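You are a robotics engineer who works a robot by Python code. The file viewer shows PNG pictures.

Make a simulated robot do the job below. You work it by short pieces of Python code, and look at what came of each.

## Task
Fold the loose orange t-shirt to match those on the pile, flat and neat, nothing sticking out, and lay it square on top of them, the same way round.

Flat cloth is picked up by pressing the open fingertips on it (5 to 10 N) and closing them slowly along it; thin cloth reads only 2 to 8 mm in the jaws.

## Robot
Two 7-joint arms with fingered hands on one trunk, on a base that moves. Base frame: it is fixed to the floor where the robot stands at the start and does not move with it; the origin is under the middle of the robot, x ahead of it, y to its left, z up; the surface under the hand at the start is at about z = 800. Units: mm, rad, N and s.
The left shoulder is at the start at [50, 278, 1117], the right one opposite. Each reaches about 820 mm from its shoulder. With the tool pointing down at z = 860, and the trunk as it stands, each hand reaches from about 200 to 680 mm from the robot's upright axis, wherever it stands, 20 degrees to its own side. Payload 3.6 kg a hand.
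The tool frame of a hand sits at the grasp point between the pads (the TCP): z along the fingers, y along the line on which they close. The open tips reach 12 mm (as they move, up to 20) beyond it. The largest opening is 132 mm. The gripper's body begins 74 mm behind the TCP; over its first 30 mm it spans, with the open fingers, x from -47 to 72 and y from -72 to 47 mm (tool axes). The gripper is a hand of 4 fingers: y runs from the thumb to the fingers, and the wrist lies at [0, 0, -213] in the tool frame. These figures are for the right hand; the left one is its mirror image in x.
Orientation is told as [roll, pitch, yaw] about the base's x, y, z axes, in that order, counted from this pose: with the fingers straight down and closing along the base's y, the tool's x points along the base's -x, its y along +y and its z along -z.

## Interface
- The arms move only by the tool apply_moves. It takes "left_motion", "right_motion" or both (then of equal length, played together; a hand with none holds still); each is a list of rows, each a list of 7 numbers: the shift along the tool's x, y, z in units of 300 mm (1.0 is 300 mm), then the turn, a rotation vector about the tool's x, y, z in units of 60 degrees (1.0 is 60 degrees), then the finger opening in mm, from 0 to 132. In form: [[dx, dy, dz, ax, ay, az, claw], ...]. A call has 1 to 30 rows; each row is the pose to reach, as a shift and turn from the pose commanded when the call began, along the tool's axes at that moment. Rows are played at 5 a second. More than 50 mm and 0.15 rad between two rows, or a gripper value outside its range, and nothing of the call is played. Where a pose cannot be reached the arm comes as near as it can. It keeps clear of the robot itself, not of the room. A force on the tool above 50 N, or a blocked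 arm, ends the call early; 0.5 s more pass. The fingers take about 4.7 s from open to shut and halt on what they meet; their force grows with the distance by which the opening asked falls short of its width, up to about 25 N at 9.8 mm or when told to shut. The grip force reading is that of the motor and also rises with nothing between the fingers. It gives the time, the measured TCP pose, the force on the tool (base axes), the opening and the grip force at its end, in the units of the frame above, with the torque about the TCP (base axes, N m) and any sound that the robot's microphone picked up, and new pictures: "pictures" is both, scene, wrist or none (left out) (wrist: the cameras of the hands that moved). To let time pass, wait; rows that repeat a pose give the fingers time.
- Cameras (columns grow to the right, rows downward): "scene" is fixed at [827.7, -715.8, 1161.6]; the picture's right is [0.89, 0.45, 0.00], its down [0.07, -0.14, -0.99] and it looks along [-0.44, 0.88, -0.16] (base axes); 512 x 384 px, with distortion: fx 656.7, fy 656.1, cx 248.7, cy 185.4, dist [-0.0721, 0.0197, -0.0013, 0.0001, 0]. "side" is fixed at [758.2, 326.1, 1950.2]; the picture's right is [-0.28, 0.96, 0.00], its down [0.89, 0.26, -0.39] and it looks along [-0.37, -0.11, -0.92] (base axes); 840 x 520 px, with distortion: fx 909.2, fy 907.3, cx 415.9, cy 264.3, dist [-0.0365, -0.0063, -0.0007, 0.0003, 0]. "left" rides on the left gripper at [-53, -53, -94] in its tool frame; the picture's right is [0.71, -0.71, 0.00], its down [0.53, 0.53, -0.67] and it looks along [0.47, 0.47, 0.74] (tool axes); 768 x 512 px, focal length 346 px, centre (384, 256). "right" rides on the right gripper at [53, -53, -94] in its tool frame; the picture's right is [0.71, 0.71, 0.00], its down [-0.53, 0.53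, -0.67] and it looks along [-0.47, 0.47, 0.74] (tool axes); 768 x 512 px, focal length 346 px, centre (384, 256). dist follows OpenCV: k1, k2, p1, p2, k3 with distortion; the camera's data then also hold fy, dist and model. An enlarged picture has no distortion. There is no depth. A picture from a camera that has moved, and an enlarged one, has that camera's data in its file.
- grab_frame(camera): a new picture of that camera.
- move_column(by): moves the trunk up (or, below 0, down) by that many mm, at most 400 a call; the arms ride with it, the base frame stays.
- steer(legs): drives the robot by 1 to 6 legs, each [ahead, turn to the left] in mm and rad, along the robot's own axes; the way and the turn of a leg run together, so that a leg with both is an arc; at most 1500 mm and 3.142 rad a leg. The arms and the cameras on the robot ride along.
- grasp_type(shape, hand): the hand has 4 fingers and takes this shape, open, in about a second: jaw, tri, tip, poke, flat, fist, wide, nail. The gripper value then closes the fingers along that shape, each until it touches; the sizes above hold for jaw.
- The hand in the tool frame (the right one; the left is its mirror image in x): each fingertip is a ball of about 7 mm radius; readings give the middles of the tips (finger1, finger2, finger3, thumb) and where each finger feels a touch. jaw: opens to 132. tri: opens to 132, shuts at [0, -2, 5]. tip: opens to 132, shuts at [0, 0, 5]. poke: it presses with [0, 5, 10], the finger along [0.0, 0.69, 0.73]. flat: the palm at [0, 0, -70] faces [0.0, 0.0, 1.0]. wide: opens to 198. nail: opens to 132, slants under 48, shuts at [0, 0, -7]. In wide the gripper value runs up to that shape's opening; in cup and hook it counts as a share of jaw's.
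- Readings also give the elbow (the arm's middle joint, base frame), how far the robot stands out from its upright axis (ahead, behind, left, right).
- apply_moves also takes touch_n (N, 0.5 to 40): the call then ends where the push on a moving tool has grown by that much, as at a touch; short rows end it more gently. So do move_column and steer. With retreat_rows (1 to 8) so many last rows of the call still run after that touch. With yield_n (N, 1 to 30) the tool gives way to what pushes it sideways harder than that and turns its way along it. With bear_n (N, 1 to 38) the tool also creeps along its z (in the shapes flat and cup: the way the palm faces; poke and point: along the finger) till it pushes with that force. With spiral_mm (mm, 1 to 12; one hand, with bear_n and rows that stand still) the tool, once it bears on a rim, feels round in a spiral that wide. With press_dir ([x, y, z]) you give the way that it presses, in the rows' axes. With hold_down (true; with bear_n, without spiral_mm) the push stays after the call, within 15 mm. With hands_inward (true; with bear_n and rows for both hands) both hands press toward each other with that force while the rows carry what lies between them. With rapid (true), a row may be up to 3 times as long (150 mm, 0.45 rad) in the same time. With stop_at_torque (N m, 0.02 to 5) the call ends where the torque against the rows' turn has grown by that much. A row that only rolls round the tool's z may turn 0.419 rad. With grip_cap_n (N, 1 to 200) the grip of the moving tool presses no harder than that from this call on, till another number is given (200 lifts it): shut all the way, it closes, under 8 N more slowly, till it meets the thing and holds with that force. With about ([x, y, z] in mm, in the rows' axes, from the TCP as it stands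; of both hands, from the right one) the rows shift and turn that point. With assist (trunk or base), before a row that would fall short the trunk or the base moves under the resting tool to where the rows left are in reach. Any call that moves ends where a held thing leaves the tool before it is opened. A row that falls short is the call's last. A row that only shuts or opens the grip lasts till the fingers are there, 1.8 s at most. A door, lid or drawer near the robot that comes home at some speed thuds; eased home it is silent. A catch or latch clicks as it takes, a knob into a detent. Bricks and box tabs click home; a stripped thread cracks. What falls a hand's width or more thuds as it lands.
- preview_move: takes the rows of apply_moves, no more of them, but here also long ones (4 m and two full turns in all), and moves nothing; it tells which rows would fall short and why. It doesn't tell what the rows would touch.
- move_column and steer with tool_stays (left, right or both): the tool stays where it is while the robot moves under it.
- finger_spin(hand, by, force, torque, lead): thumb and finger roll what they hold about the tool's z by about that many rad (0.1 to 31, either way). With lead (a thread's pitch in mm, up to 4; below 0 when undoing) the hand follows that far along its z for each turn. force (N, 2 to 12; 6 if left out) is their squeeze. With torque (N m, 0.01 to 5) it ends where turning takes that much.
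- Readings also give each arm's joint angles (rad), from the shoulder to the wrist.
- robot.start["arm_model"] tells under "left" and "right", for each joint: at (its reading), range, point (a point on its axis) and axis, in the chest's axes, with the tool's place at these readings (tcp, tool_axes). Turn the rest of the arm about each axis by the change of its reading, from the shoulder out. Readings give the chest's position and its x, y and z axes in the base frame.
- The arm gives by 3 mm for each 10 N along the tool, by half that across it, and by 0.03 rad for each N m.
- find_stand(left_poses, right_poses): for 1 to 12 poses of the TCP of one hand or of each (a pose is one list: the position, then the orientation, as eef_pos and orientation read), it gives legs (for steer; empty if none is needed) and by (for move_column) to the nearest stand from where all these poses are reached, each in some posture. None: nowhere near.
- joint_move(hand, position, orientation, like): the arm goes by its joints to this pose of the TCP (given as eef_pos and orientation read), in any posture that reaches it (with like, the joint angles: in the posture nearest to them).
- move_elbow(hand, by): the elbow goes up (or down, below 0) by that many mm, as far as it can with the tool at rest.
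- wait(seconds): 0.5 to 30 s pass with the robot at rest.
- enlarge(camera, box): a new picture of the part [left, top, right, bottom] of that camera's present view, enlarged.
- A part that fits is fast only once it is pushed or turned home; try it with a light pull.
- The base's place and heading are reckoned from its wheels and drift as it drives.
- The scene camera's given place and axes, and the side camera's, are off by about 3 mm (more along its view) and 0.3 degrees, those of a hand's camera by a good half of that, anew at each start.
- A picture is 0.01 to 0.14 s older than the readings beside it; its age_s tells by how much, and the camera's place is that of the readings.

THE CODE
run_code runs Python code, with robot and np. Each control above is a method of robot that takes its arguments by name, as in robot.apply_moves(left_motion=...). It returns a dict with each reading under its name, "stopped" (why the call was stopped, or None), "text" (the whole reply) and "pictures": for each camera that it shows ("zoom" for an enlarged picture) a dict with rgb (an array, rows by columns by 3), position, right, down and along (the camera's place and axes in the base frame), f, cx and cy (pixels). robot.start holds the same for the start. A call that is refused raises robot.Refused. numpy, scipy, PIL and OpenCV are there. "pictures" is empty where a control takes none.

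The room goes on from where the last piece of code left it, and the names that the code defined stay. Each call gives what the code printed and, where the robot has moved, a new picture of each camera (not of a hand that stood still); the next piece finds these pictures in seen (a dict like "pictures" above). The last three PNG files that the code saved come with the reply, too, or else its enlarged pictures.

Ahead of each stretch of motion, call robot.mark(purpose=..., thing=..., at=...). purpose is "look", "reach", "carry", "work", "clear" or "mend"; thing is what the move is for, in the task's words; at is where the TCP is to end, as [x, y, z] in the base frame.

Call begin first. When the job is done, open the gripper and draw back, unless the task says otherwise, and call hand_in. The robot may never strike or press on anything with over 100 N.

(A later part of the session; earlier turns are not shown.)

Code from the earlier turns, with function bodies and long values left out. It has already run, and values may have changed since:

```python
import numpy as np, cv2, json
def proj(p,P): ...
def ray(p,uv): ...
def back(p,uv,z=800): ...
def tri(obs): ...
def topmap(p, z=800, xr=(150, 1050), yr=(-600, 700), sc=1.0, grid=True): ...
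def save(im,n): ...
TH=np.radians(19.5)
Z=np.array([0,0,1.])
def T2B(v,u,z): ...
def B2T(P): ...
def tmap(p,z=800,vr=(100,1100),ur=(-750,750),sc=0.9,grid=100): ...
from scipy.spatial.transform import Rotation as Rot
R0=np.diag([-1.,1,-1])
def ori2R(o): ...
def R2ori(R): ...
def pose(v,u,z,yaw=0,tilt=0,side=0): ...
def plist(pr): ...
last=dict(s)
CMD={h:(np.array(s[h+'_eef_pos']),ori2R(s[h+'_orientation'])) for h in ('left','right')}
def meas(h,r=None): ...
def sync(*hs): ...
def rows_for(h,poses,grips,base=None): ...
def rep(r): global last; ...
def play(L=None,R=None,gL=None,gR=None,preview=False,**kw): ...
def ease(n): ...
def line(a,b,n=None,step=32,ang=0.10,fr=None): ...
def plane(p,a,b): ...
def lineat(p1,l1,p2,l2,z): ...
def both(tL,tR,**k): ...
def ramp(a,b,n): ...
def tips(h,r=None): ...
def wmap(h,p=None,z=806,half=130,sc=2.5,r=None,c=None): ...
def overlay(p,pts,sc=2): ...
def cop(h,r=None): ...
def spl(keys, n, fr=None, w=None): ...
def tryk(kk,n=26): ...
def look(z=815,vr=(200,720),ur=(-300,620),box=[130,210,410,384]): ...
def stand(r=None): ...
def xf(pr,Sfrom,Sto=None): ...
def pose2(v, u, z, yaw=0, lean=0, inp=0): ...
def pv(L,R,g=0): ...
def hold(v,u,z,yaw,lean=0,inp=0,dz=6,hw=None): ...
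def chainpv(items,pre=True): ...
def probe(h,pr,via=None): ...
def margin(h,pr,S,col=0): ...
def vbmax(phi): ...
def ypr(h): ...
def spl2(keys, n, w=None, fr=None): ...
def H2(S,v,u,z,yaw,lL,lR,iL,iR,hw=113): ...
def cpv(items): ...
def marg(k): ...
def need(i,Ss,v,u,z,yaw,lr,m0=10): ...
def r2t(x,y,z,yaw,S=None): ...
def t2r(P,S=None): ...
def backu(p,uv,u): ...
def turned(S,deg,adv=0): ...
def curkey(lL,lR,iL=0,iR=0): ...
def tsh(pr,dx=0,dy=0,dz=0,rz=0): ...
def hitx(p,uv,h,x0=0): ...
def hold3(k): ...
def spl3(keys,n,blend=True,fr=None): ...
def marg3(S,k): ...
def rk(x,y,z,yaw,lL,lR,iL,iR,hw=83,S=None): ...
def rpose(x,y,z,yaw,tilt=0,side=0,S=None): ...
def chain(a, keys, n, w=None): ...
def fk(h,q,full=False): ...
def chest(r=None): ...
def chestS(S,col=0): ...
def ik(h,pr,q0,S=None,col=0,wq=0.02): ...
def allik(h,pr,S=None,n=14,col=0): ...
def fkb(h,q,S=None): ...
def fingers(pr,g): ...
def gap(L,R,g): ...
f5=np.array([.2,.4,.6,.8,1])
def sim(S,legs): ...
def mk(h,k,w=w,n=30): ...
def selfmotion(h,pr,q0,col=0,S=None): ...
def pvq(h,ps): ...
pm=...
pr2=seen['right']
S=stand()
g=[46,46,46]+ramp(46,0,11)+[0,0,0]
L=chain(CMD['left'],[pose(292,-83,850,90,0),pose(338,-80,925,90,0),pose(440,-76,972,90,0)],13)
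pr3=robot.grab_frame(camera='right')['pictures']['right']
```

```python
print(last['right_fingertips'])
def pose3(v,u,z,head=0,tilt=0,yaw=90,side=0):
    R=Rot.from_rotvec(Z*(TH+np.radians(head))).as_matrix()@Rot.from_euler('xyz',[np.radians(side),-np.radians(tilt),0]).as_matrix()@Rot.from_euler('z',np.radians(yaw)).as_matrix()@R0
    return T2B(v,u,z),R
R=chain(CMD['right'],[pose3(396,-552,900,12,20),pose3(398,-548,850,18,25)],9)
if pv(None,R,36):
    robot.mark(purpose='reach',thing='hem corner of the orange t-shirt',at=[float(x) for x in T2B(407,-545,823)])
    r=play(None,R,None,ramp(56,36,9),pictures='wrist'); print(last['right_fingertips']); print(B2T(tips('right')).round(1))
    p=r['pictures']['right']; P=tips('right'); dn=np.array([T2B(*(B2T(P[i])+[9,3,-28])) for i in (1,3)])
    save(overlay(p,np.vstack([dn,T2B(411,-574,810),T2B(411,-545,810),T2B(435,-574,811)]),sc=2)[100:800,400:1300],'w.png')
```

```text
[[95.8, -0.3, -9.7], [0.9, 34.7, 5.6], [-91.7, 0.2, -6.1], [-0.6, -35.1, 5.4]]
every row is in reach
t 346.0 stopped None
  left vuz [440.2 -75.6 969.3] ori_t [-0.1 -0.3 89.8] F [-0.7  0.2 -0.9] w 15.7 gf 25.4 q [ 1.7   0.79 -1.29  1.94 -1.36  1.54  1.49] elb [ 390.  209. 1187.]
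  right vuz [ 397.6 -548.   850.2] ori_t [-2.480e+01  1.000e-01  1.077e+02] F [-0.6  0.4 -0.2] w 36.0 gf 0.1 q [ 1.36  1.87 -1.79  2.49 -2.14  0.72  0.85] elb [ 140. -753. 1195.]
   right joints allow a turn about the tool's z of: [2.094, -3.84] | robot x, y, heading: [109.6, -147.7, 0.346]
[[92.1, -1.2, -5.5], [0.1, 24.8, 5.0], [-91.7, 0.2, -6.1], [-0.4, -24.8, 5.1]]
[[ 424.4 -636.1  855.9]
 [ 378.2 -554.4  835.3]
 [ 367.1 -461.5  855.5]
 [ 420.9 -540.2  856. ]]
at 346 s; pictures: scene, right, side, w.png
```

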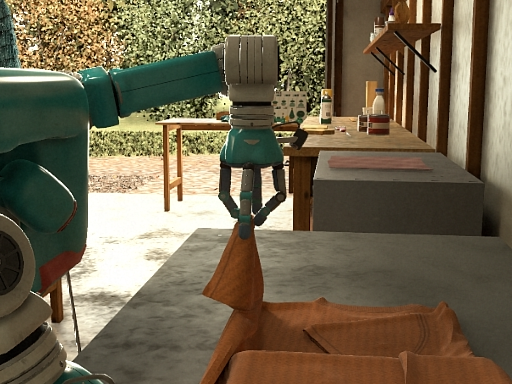

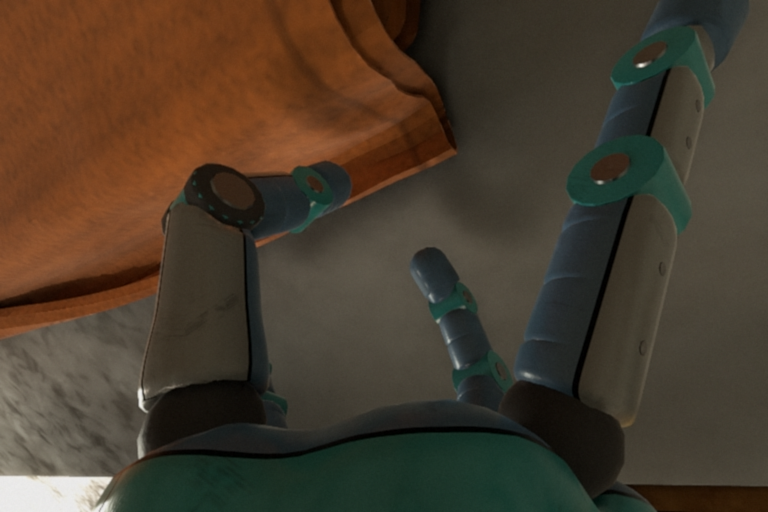

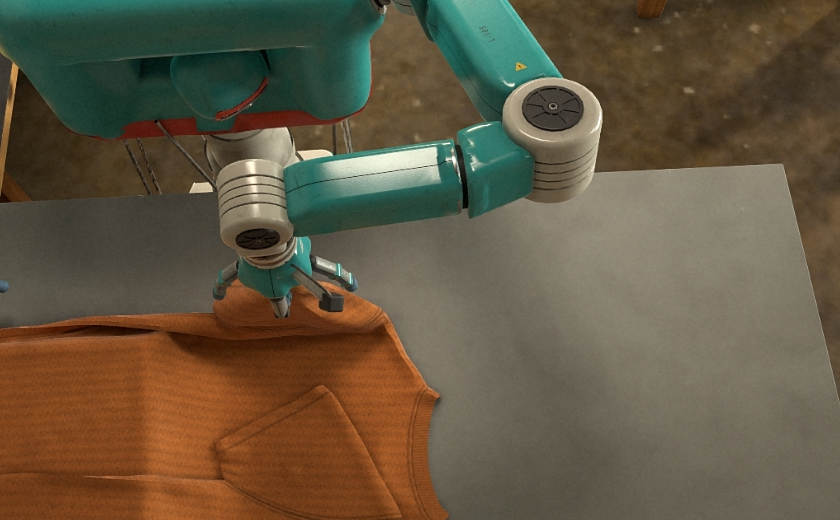

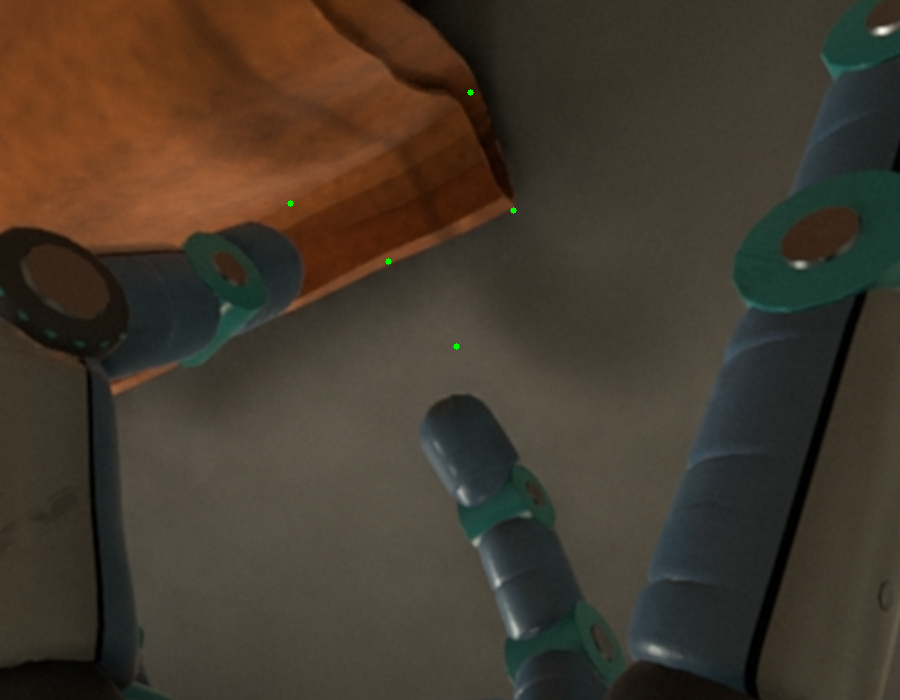

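```python
X,e=tri([(pm['right'],np.array([519,222.])),(pr2,np.array([416,97.])),(seen['right'],np.array([456.5,152.]))]); print(B2T(X).round(1),e)
r=play(None,line(CMD['right'],pose3(405,-547,821,18,25),5),None,36,touch_n=2)
print(B2T(tips('right')).round(1))
c=B2T(CMD['right'][0]); n=9
R=[pose3(c[0]+17*f,c[1]+5*f,c[2]-7*f,18,25) for f in np.r_[np.arange(1,n+1)/n,1,1,1]]
robot.mark(purpose='work',thing='hem corner of the orange t-shirt',at=[float(x) for x in R[-1][0]])
r=play(None,R,None,ramp(36,0,n)+[0,0,0],pictures='wrist'); print(last['right_fingertips']); print(B2T(tips('right')).round(1))
zr=robot.enlarge(camera='right',box=[240,110,520,350])['pictures']['zoom']; save(np.clip((zr['rgb']/255.)**0.7*255,0,255).astype(np.uint8),'a.png')
```

```text
[ 411.5 -574.   810.6] [array([ 0.8, -0.5]), array([-0.8, -0.3]), array([-0.7,  1.5])]
t 347.5 stopped None
  left vuz [440.2 -75.7 969.2] ori_t [ 0.  -0.3 89.8] F [-0.6 -0.2 -0.5] w 15.7 gf 25.4 q [ 1.7   0.79 -1.29  1.94 -1.37  1.54  1.49] elb [ 390.  209. 1188.]
  right vuz [ 405.  -546.4  821.8] ori_t [-24.8   0.2 107.7] F [-0.6  0.   0.8] w 36.0 gf 0.1 q [ 1.37  1.78 -1.9   2.43 -2.3   0.67  0.97] elb [ 166. -750. 1186.]
   right joints allow a turn about the tool's z of: [2.094, -4.014] | robot x, y, heading: [109.6, -147.7, 0.346]
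[[ 431.9 -634.5  827.7]
 [ 386.1 -553.   807. ]
 [ 374.5 -459.9  826.9]
 [ 428.4 -538.5  827.6]]
t 350.4 stopped None
  left vuz [440.2 -75.7 969.3] ori_t [-0.1 -0.3 89.8] F [-0.7 -0.2 -0.5] w 15.4 gf 25.1 q [ 1.7   0.79 -1.29  1.94 -1.37  1.54  1.49] elb [ 390.  209. 1188.]
  right vuz [ 422.1 -541.6  815. ] ori_t [-24.8   0.2 107.7] F [-1.   0.2 -0.3] w 13.0 gf 24.9 q [ 1.37  1.72 -1.89  2.38 -2.3   0.67  0.99] elb [ 186. -748. 1180.]
   right joints allow a turn about the tool's z of: [2.094, -4.189] | robot x, y, heading: [109.6, -147.7, 0.346]
[[76.2, 0.4, 4.7], [0.2, 4.7, -0.2], [-76.8, 0.3, 3.6], [0.0, -4.9, 2.4]]
[[ 446.8 -613.7  810.9]
 [ 418.1 -543.1  813.2]
 [ 400.  -468.   811.3]
 [ 427.3 -539.9  814.9]]
at 350 s; pictures: scene, right, side, a.png
```

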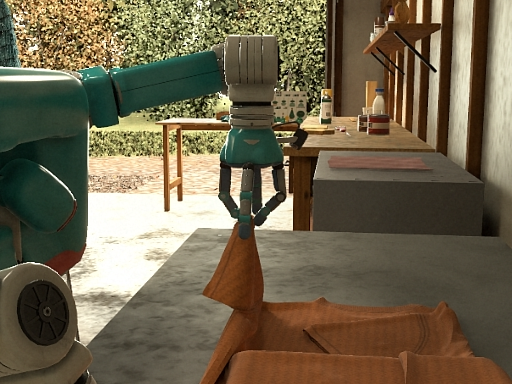

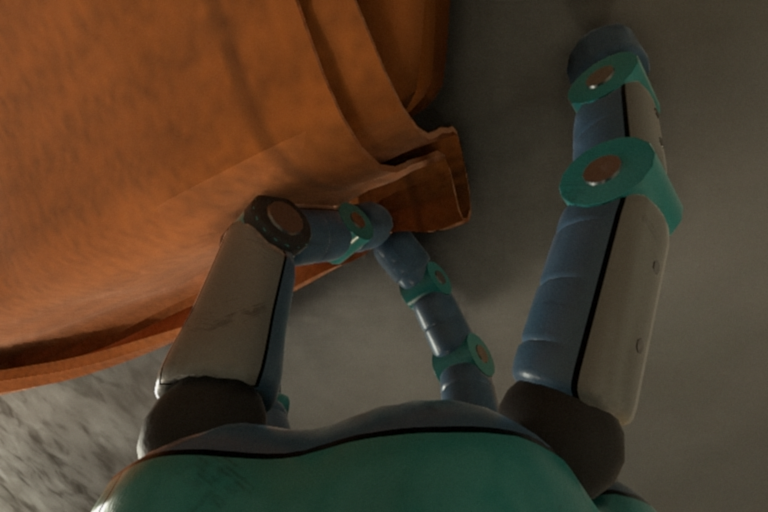

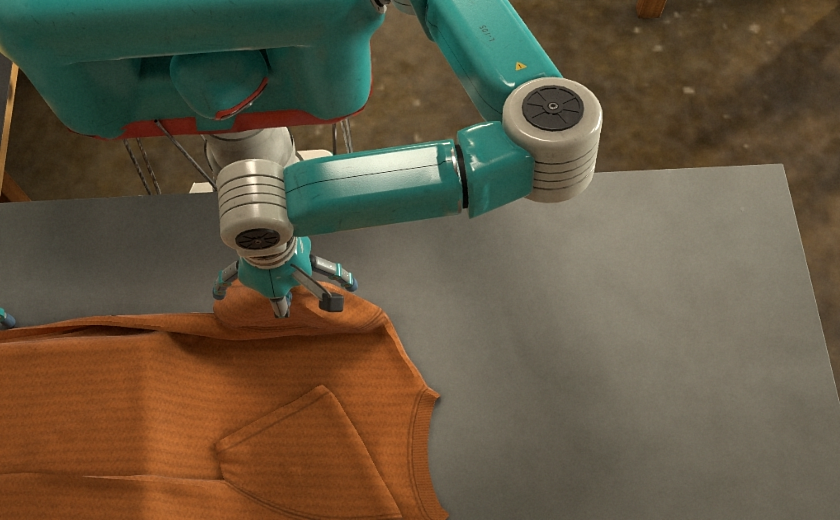

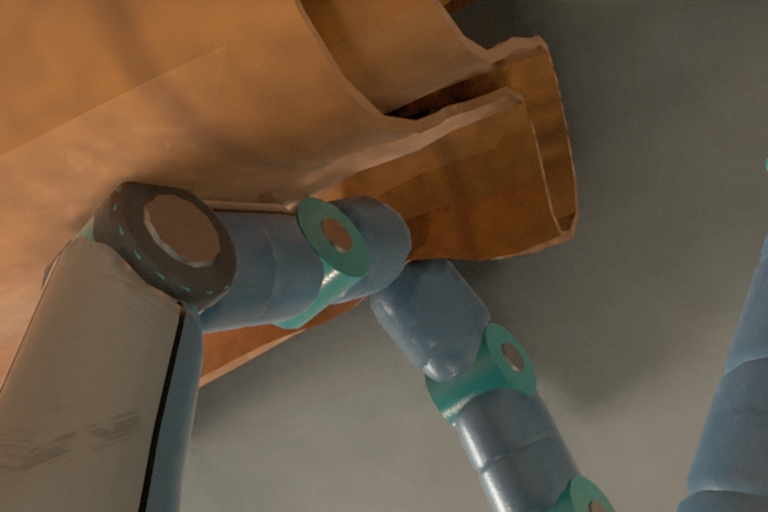

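```python
R=line(CMD['right'],pose3(410,-544,836,18,27),4)
r=play(None,R,None,0,pictures='wrist'); print(last['right_fingertips'])
zr=robot.enlarge(camera='right',box=[240,110,520,350])['pictures']['zoom']; save(np.clip((zr['rgb']/255.)**0.7*255,0,255).astype(np.uint8),'a.png')
```

```text
t 351.6 stopped None
  left vuz [440.2 -75.7 969.4] ori_t [-0.1 -0.3 89.8] F [-0.7 -0.7 -0.5] w 15.4 gf 25.1 q [ 1.7   0.79 -1.29  1.94 -1.37  1.54  1.49] elb [ 390.  209. 1188.]
  right vuz [ 410.1 -543.7  836.2] ori_t [-27.2  -0.2 108.1] F [-0.4  0.6 -0.9] w 13.0 gf 24.8 q [ 1.37  1.82 -1.87  2.45 -2.29  0.65  0.96] elb [ 156. -751. 1190.]
   right joints allow a turn about the tool's z of: [2.094, -4.014] | robot x, y, heading: [109.6, -147.7, 0.346]
[[75.1, 0.4, 3.6], [0.2, 4.7, -0.2], [-74.8, -0.2, 4.1], [0.0, -4.9, 2.4]]
at 352 s; pictures: scene, right, side, a.png
```

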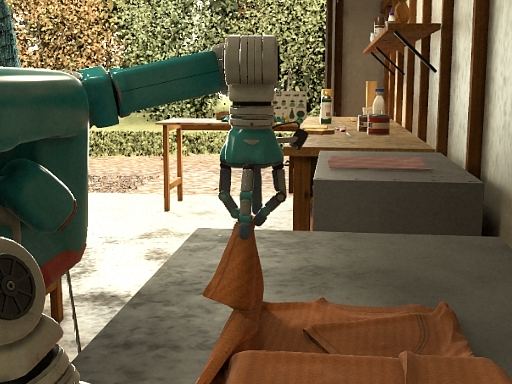

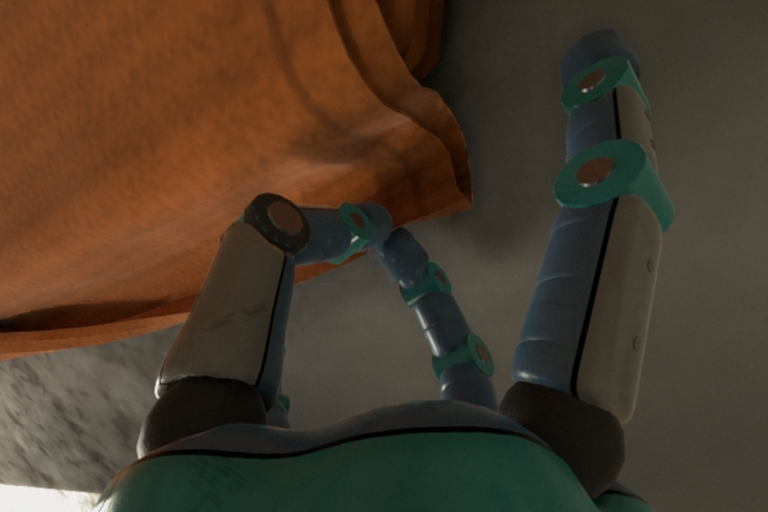

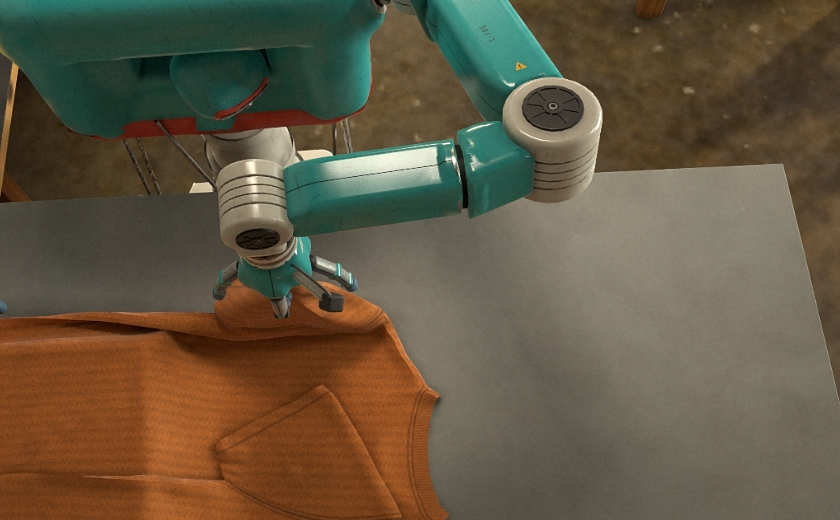

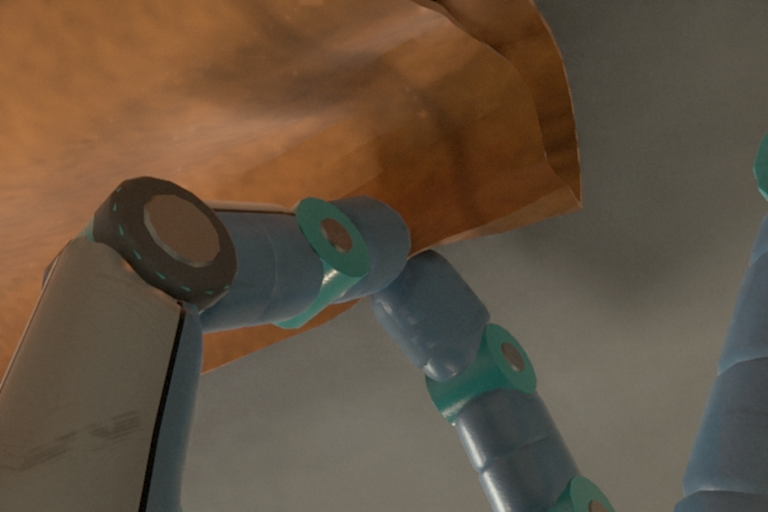

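```python
R=chain(CMD['right'],[pose3(394,-545,864,18,27),pose3(402,-545,898,17,20),pose3(442,-545,928,16,4),pose3(492,-545,924,15,-10),pose3(526,-545,900,14,-19),pose3(540,-545,879,14,-24)],22,w=[30,35,50,50,42,28])
L=chain(CMD['left'],[pose(442,-77,970,90,0),pose(448,-78,971,90,0),pose(485,-80,970,90,-2),pose(552,-82,939,90,-4),pose(597,-83,882,90,-4),pose(613,-83,838,90,-3)],22,w=[30,35,50,50,42,28])
if pv(L,R,0):
    robot.mark(purpose='work',thing='near side of the orange t-shirt, folded in',at=[float(x) for x in R[-1][0]])
    r=play(L,R,0,0,pictures='wrist'); print(last['right_fingertips'])
    look(z=815,vr=(350,720),ur=(-480,200),box=[160,230,512,384])
```

```text
every row is in reach
t 357.0 stopped None
  left vuz [613.  -83.2 834.6] ori_t [ 3.1 -0.2 89.9] F [-0.3 -0.3 -0.3] w 15.4 gf 25.4 q [ 1.52  0.39 -1.42  0.96 -1.49  1.44  0.84] elb [ 414.  110. 1095.]
  right vuz [ 540.2 -544.   879.7] ori_t [ 23.7   0.  104. ] F [-0.9  0.2  0.2] w 12.5 gf 25.3 q [ 1.74  0.98 -2.05  1.24 -0.98  1.51  0.15] elb [ 371. -604. 1194.]
   left joints allow a turn about the tool's z of: [3.84, -2.094] | right joints allow a turn about the tool's z of: [2.967, -3.142] | robot x, y, heading: [109.6, -147.7, 0.346]
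[[75.1, 0.4, 3.6], [0.2, 4.7, -0.2], [-74.8, -0.2, 4.1], [0.0, -4.9, 2.4]]
at 357 s; pictures: scene, right, left, side, m.png, z.png
```

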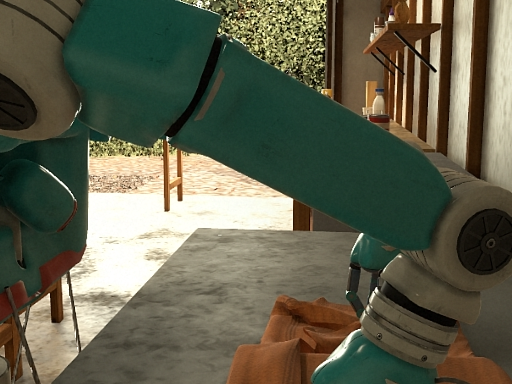

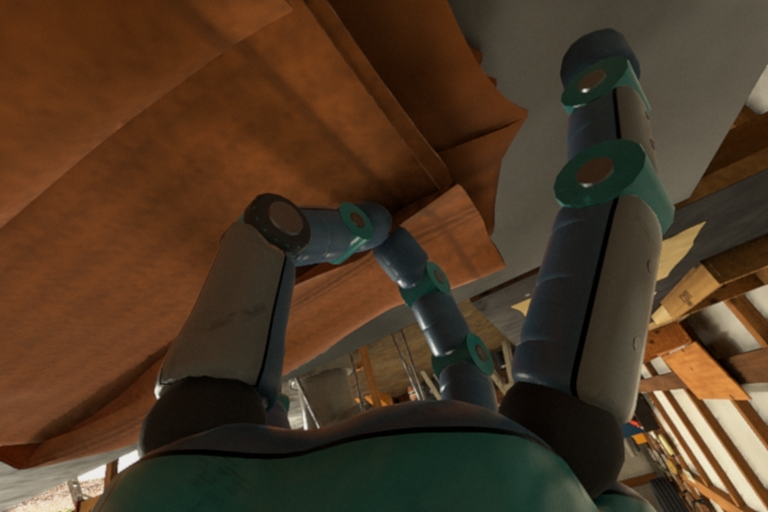

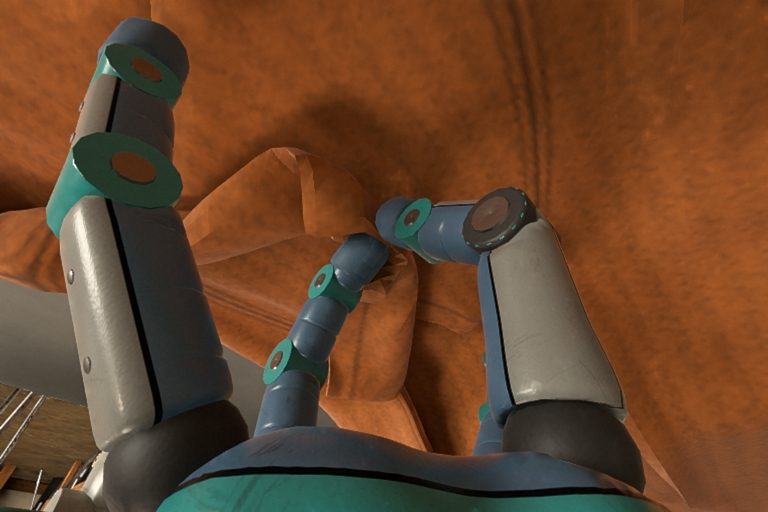

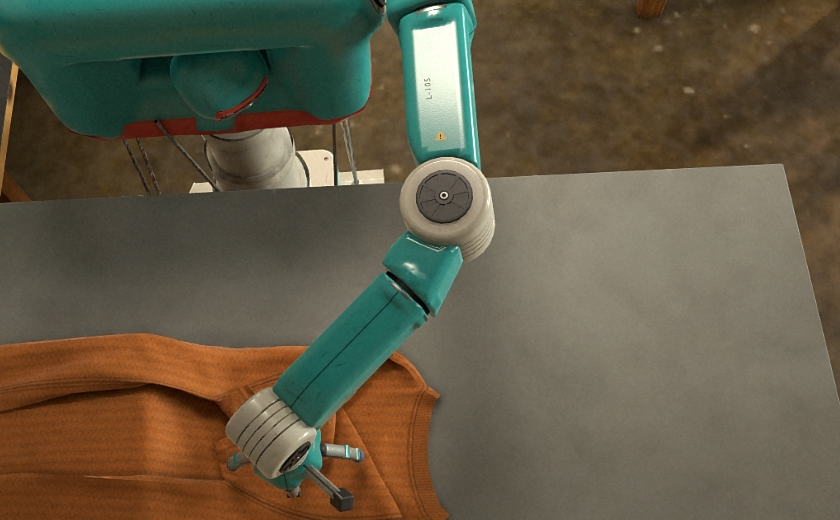

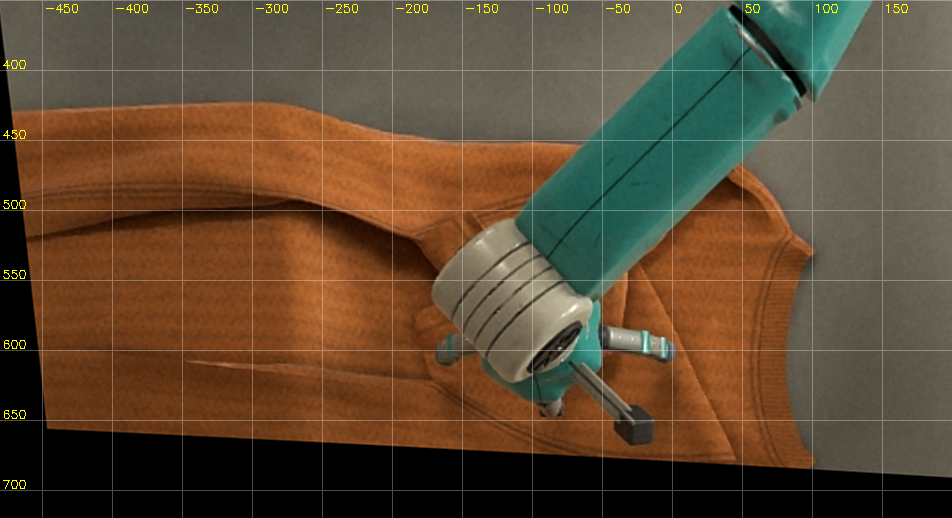

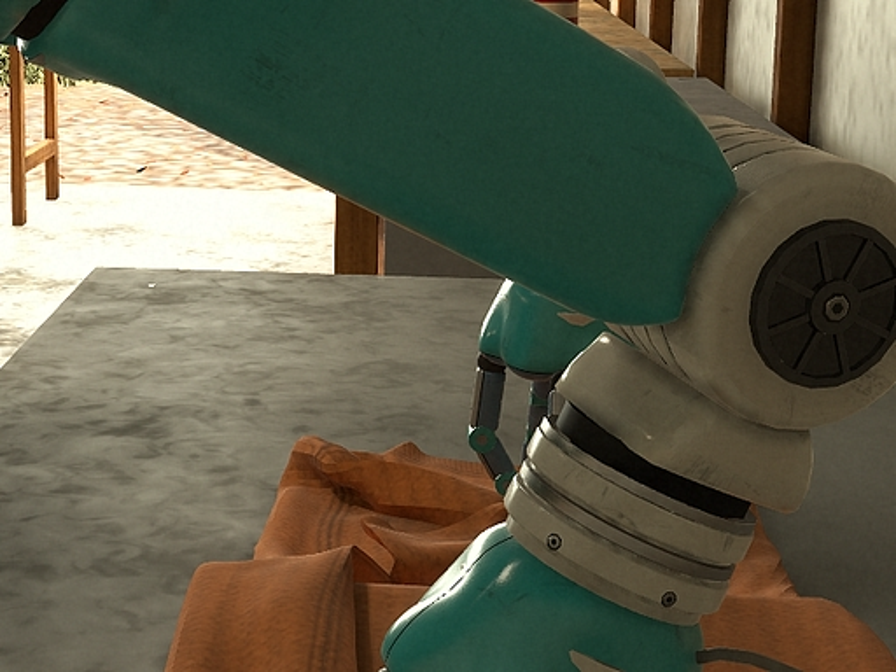

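```python
L1=pose(625,-77,832,90,0); R1=pose3(551,-546,877,14,-24)
L=line(CMD['left'],L1,3)+line(L1,pose(632,-77,832,90,0),fr=f5)+chain(pose(632,-77,832,90,0),[pose(665,-77,842,90,6),pose(668,-70,890,90,10),pose(600,20,960,90,8)],16)
R=line(CMD['right'],R1,3)+line(R1,pose3(556,-546,879,14,-24),fr=f5)+chain(pose3(556,-546,879,14,-24),[pose3(582,-546,896,12,-16),pose3(590,-540,940,8,-4),pose3(600,-500,1010,0,6)],16)
gL=[0]*3+[20,28,36,42,44]+[44]*16; gR=[0]*3+[18,24,28,30,30]+[30]*4+ramp(30,44,12)
if pv(L,R,30):
    robot.mark(purpose='clear',thing='near side of the orange t-shirt',at=[float(x) for x in R[-1][0]])
    r=play(L,R,gL,gR,pictures='wrist')
    a=tmap(r['pictures']['right'],z=856,vr=(370,790),ur=(-640,-180),sc=1.6,grid=50); b=tmap(r['pictures']['left'],z=810,vr=(370,790),ur=(-300,160),sc=1.6,grid=50)
    save(np.hstack([a,b]),'a.png')
    look(z=815,vr=(350,720),ur=(-480,200),box=[200,260,512,384])
```

```text
every row is in reach
t 362.6 stopped None
  left vuz [600.4  20.5 956.8] ori_t [-8.  -0.1 89.8] F [ 0.1  0.6 -0.5] w 43.8 gf 0.0 q [ 1.63  0.88 -1.37  1.51 -1.51  1.46  0.96] elb [ 380.  239. 1174.]
  right vuz [ 600.7 -500.2 1010.9] ori_t [-5.9 -0.2 90.1] F [-0.4  0.1 -0.3] w 42.3 gf 0.1 q [ 2.05  1.15 -2.    1.47 -1.08  1.26  0.55] elb [ 321. -625. 1272.]
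   left joints allow a turn about the tool's z of: [3.84, -2.094] | right joints allow a turn about the tool's z of: [2.618, -3.665] | robot x, y, heading: [109.6, -147.7, 0.346]
at 363 s; pictures: scene, right, left, side, a.png, m.png, z.png
```

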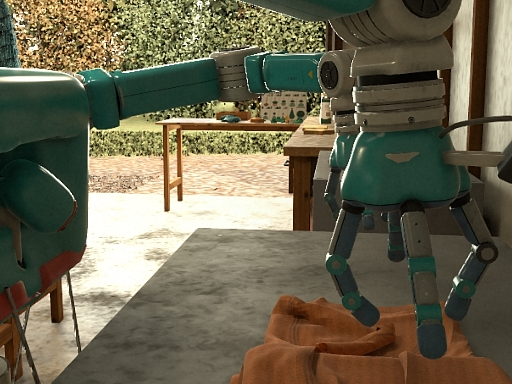

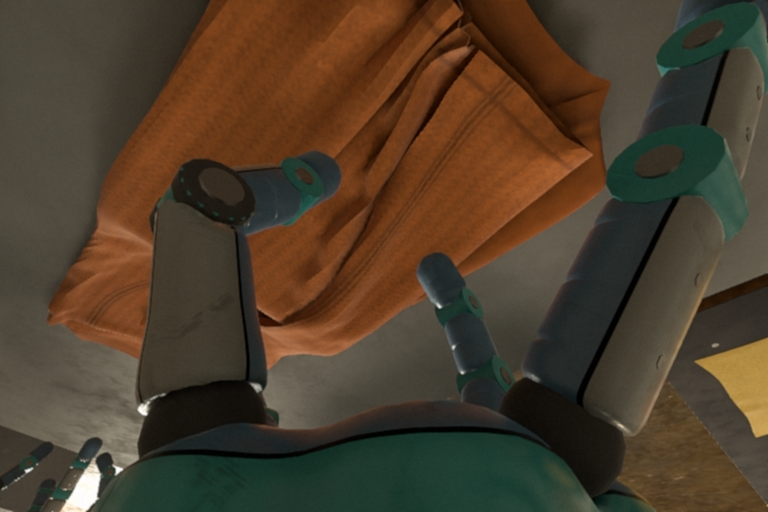

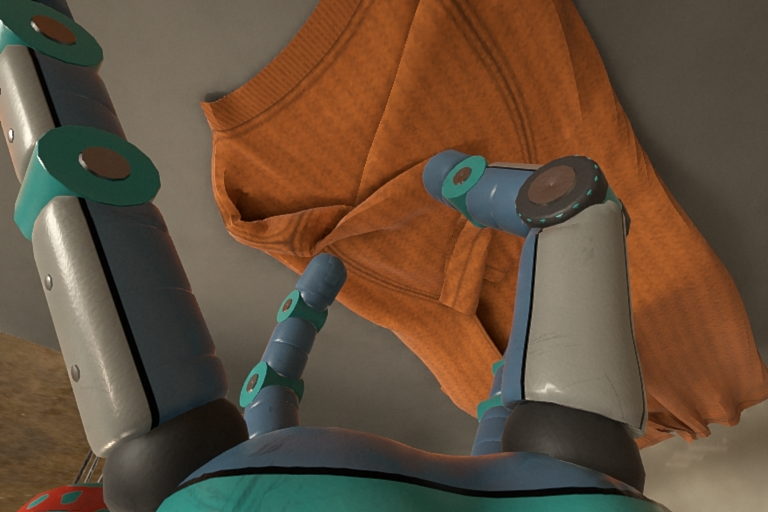

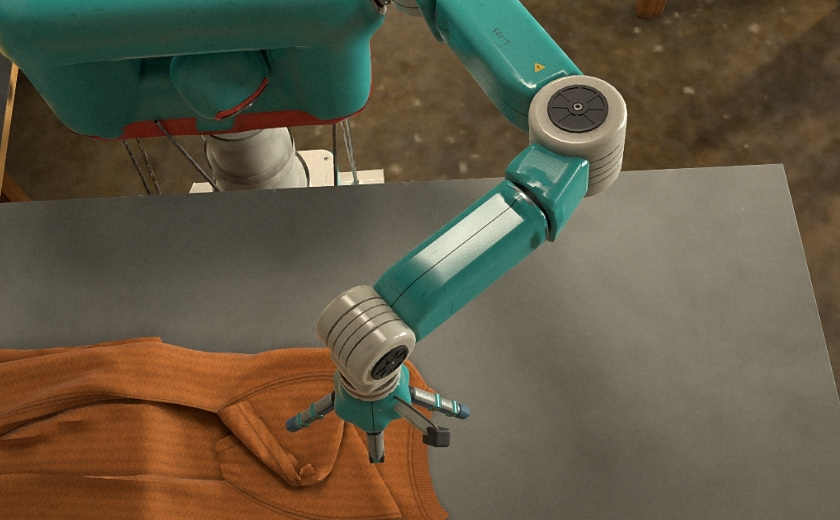

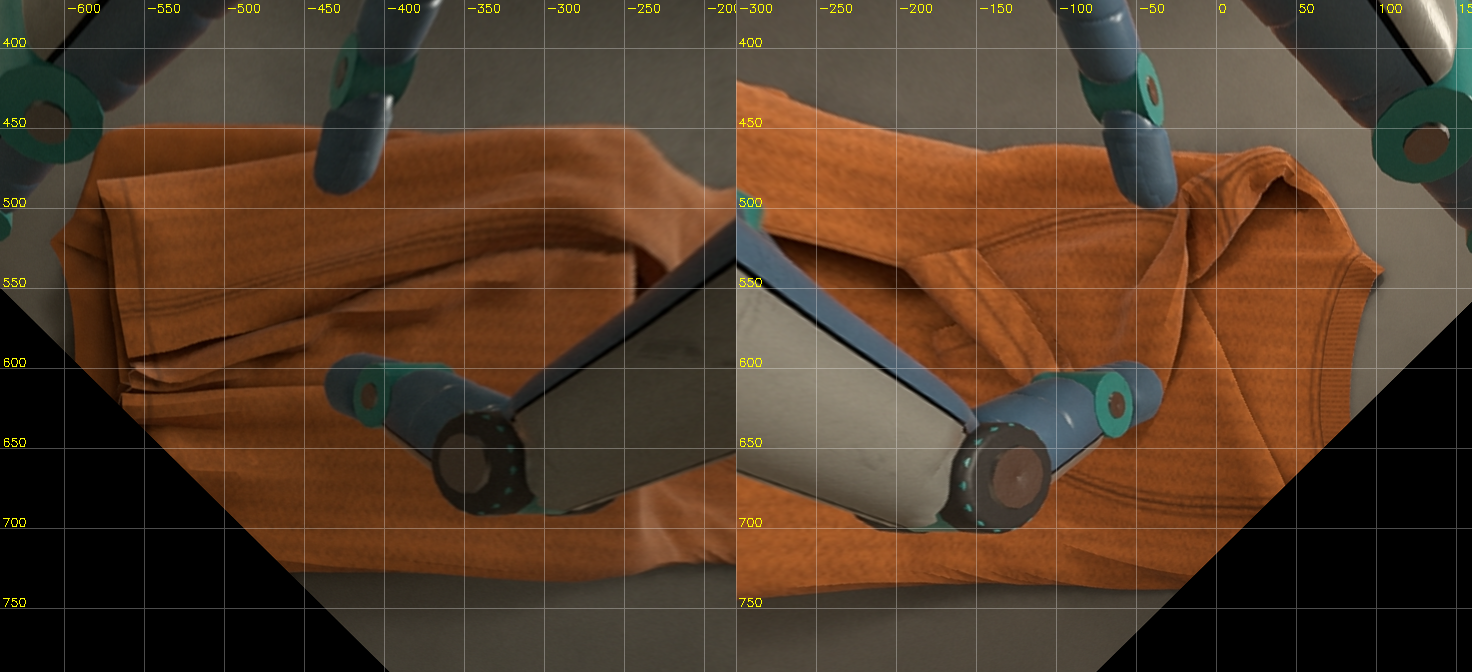

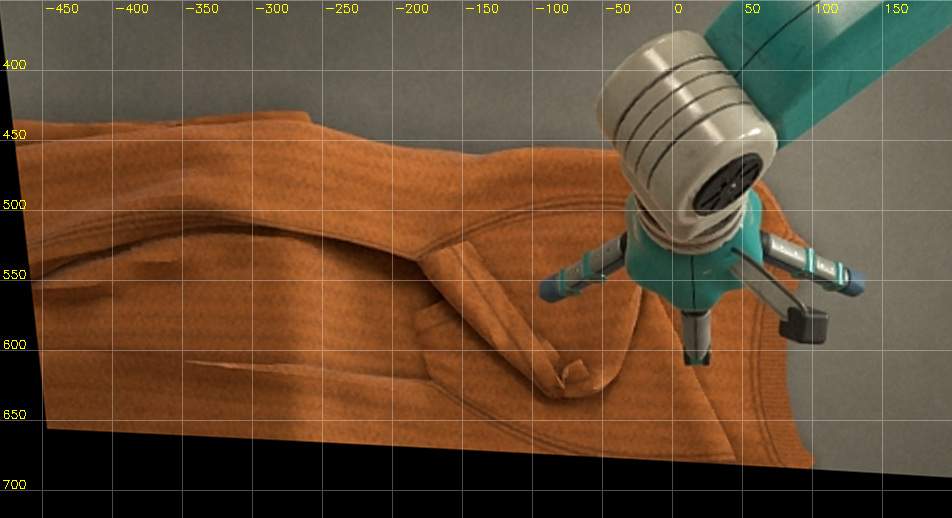

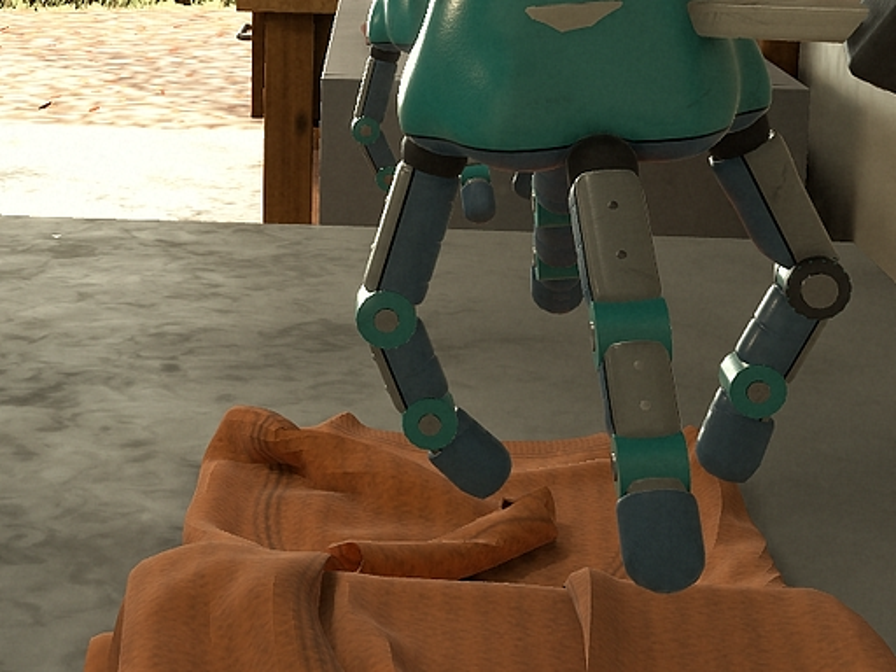

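```python
def poseD(v,u,z,tv=0,tu=0,yaw=0):
    # fingers point down, tipped by tv toward +v and tu toward -u (deg); yaw about the vertical first
    a=np.radians([tv,tu]); rv=np.array([-a[1],-a[0],0.])
    return T2B(v,u,z),Rot.from_rotvec(Z*TH).as_matrix()@Rot.from_rotvec(rv).as_matrix()@Rot.from_euler('z',np.radians(yaw)).as_matrix()@R0
print(B2T(poseD(0,0,0,20,0)[1][:,2]).round(2),B2T(poseD(0,0,0,0,20)[1][:,2]).round(2))
def best(h,P,S,m0=6):
    o=None
    for tv in range(-10,61,5):
        for tu in range(-40,61,5):
            if margin(h,poseD(*P,tv,tu),S)>m0:
                c=abs(tv)+abs(tu)
                if o is None or c<o[0]: o=(c,tv,tu)
    return o and o[1:]
def legclear(S):
    p=t2r([[118,-555]],S)[0]; return int(max(abs(p[1])-217,p[0]-255)-22)
print('END')
for us in (-175,-215,-255):
    for hd in (0,-10,-20,-30,-39):
        S=(min(58,vbmax(hd)-4),us,hd)
        print(np.round(S),legclear(S),'Rfar',best('right',(718,-518,915),S),'Lnear',best('left',(480,-520,915),S),'| Lfar',best('left',(718,-518,915),S),'Rnear',best('right',(480,-520,915),S))
print('START')
for us in (-60,-120,-175,-215):
    for hd in (0,10,20,30,40):
        S=(min(58,vbmax(-hd)-4),us,hd)
        print(np.round(S),'Rfar',best('right',(720,30,815),S,0),'Lnear',best('left',(485,22,808),S,0),'| Lfar',best('left',(720,30,808),S,0),'Rnear',best('right',(485,22,815),S,0))
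```

```text
[ 0.34  0.   -0.94] [ 0.   -0.34 -0.94]
END
[  58 -175    0] 141 Rfar (10, 0) Lnear None | Lfar None Rnear (0, 0)
[  58 -175  -10] 125 Rfar (20, 0) Lnear (0, 55) | Lfar None Rnear (0, 0)
[  49. -175.  -20.] 94 Rfar (40, 0) Lnear (0, 30) | Lfar None Rnear (0, 0)
[  32. -175.  -30.] 47 Rfar None Lnear (0, 15) | Lfar (25, 50) Rnear (0, 0)
[  21. -175.  -39.] 37 Rfar None Lnear (0, 0) | Lfar (10, 45) Rnear (5, 0)
[  58 -215    0] 101 Rfar (5, 5) Lnear (20, 60) | Lfar None Rnear (0, 0)
[  58 -215  -10] 85 Rfar (20, 0) Lnear (0, 40) | Lfar None Rnear (0, 0)
[  49. -215.  -20.] 57 Rfar (40, 0) Lnear (0, 20) | Lfar (30, 50) Rnear (0, 0)
[  32. -215.  -30.] 13 Rfar None Lnear (0, 5) | Lfar (20, 35) Rnear (0, 0)
[  21. -215.  -39.] 12 Rfar None Lnear (0, 0) | Lfar (10, 30) Rnear (5, 0)
[  58 -255    0] 61 Rfar (5, 0) Lnear (0, 50) | Lfar None Rnear (0, 0)
[  58 -255  -10] 46 Rfar (20, 0) Lnear (0, 25) | Lfar (40, 55) Rnear (0, 0)
[  49. -255.  -20.] 19 Rfar (40, 0) Lnear (0, 10) | Lfar (25, 35) Rnear (0, 0)
[  32. -255.  -30.] -22 Rfar None Lnear (0, 0) | Lfar (10, 35) Rnear (0, 0)
[  21. -255.  -39.] -13 Rfar None Lnear (0, 0) | Lfar (0, 30) Rnear (10, 0)
START
[ 58 -60   0] Rfar (30, -25) Lnear (0, 0) | Lfar (15, 0) Rnear (0, 0)
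[ 58 -60  10] Rfar (20, -10) Lnear (0, 0) | Lfar (30, 5) Rnear (0, 0)
[ 49. -60.  20.] Rfar (10, -5) Lnear (0, 0) | Lfar (60, 25) Rnear (0, 0)
[ 32. -60.  30.] Rfar (0, 0) Lnear (5, 15) | Lfar None Rnear (0, 0)
[ 20. -60.  40.] Rfar (0, 0) Lnear (35, 10) | Lfar None Rnear (0, 0)
[  58 -120    0] Rfar None Lnear (0, 0) | Lfar (10, 0) Rnear (0, -10)
[  58 -120   10] Rfar (25, -25) Lnear (0, 0) | Lfar (25, 0) Rnear (0, 0)
[  49. -120.   20.] Rfar (10, -20) Lnear (0, 0) | Lfar (50, 5) Rnear (0, 0)
[  32. -120.   30.] Rfar (5, -10) Lnear (5, 0) | Lfar None Rnear (0, 0)
[  20. -120.   40.] Rfar (0, 0) Lnear (25, 5) | Lfar None Rnear (0, 0)
[  58 -175    0] Rfar None Lnear (0, 0) | Lfar (10, 0) Rnear (0, -30)
[  58 -175   10] Rfar (35, -35) Lnear (0, 0) | Lfar (25, 0) Rnear (0, -10)
[  49. -175.   20.] Rfar (20, -25) Lnear (0, 0) | Lfar (45, 0) Rnear (0, 0)
[  32. -175.   30.] Rfar (10, -20) Lnear (0, 0) | Lfar None Rnear (0, 0)
[  20. -175.   40.] Rfar (10, 0) Lnear (20, 0) | Lfar None Rnear (0, 0)
[  58 -215    0] Rfar None Lnear (0, 0) | Lfar (10, 0) Rnear (0, -40)
[  58 -215   10] Rfar None Lnear (0, 0) | Lfar (25, 0) Rnear (0, -20)
[  49. -215.   20.] Rfar (25, -35) Lnear (0, 0) | Lfar (45, 0) Rnear (0, 0)
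[  32. -215.   30.] Rfar (15, -25) Lnear (0, 0) | Lfar None Rnear (0, 0)
[  20. -215.   40.] Rfar (5, -20) Lnear (15, 0) | Lfar None Rnear (0, 0)
at 363 s; pictures: none, as the robot has not moved
```

```python
robot.mark(purpose='mend',thing='hem corner of the orange t-shirt',at=[float(x) for x in T2B(507,-538,868)])
r=play(None,line(CMD['right'],pose(537,-538,886,90),7),None,ramp(44,36,7))
r=play(None,line(CMD['right'],pose(537,-538,863,90),5),None,36,touch_n=1.5,pictures='wrist')
print(B2T(tips('right')).round(1))
save(tmap(r['pictures']['right'],z=858,vr=(420,660),ur=(-640,-380),sc=2.6,grid=50),'a.png')
```

```text
t 364.5 stopped None
  left vuz [600.3  20.2 956.6] ori_t [-8.  -0.1 89.8] F [-0.1  0.1 -0.5] w 43.8 gf 0.0 q [ 1.64  0.88 -1.37  1.51 -1.51  1.46  0.96] elb [ 380.  239. 1173.]
  right vuz [ 537.4 -538.3  886. ] ori_t [ 0.1  0.1 89.9] F [-0.6  0.4 -0.3] w 36.5 gf 0.2 q [ 1.89  1.25 -2.11  1.7  -1.19  1.06  0.61] elb [ 310. -660. 1233.]
   right joints allow a turn about the tool's z of: [2.443, -3.665] | robot x, y, heading: [109.6, -147.7, 0.346]
t 365.7 stopped stopped in row 4 (right hand): the force on the tool changed by as much as was asked; the commanded pose now lies on the row's line, as far along as the tool got
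  left vuz [600.   20.4 956.6] ori_t [-8.  -0.1 89.8] F [-0.2  0.3 -0.2] w 43.8 gf 0.0 q [ 1.64  0.87 -1.37  1.51 -1.51  1.46  0.96] elb [ 380.  239. 1173.]
  right vuz [ 537.3 -537.7  878.8] ori_t [ 0.   0.1 89.9] F [-0.2  0.1  0.8] w 36.8 gf 0.1 q [ 1.87  1.25 -2.11  1.7  -1.2   1.04  0.61] elb [ 313. -660. 1230.]
   right joints allow a turn about the tool's z of: [2.443, -3.665] | robot x, y, heading: [109.6, -147.7, 0.346] | stopped in row 4 (right hand): the force on the tool changed by as much as was asked; the commanded pose now lies on the row's line, as far along as the tool got
[[ 537.6 -635.   887.8]
 [ 512.  -537.4  873.9]
 [ 537.2 -441.5  888.5]
 [ 562.8 -537.7  873.9]]
at 366 s; pictures: scene, right, side, a.png
```

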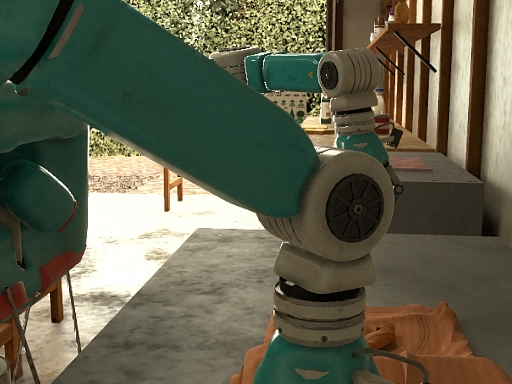

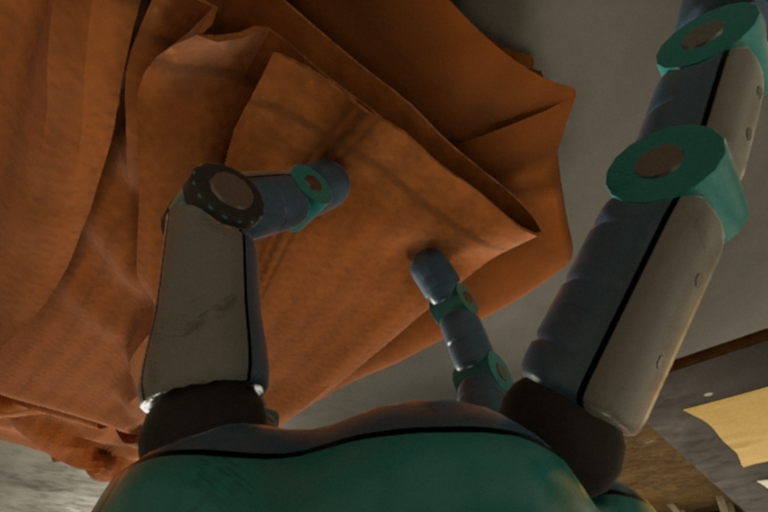

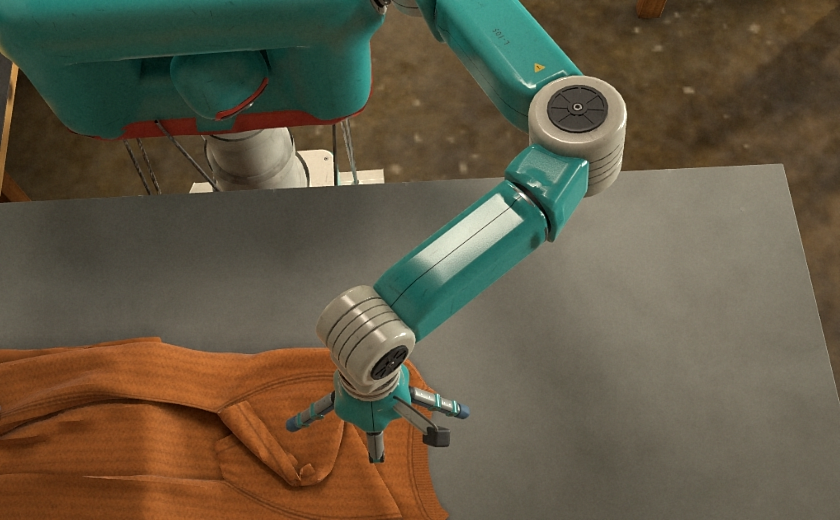

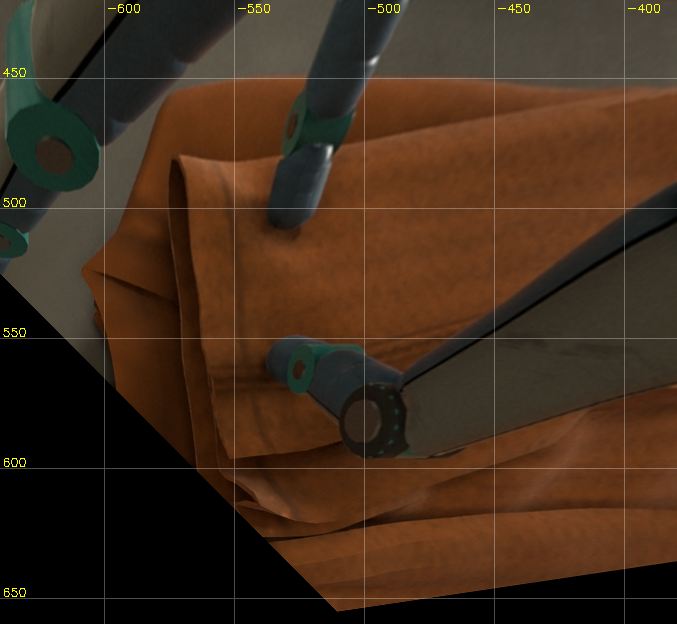

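```python
r=play(None,line(CMD['right'],pose(508,-538,877.5,90),7),None,36,pictures='wrist')
a=tmap(r['pictures']['right'],z=864,vr=(420,660),ur=(-640,-380),sc=2.6,grid=50)
save(a,'a.png')
```

```text
t 367.7 stopped None
  left vuz [600.2  20.3 956.6] ori_t [-8.  -0.1 89.8] F [-0.1  0.5 -0.4] w 43.8 gf 0.0 q [ 1.64  0.87 -1.37  1.51 -1.51  1.46  0.96] elb [ 380.  238. 1173.]
  right vuz [ 508.5 -537.8  877.8] ori_t [-0.1  0.1 89.9] F [0.2 0.2 0.7] w 36.5 gf 0.1 q [ 1.9   1.32 -2.13  1.84 -1.26  1.02  0.69] elb [ 295. -674. 1235.]
   right joints allow a turn about the tool's z of: [2.443, -3.665] | robot x, y, heading: [109.6, -147.7, 0.346]
at 368 s; pictures: scene, right, side, a.png
```

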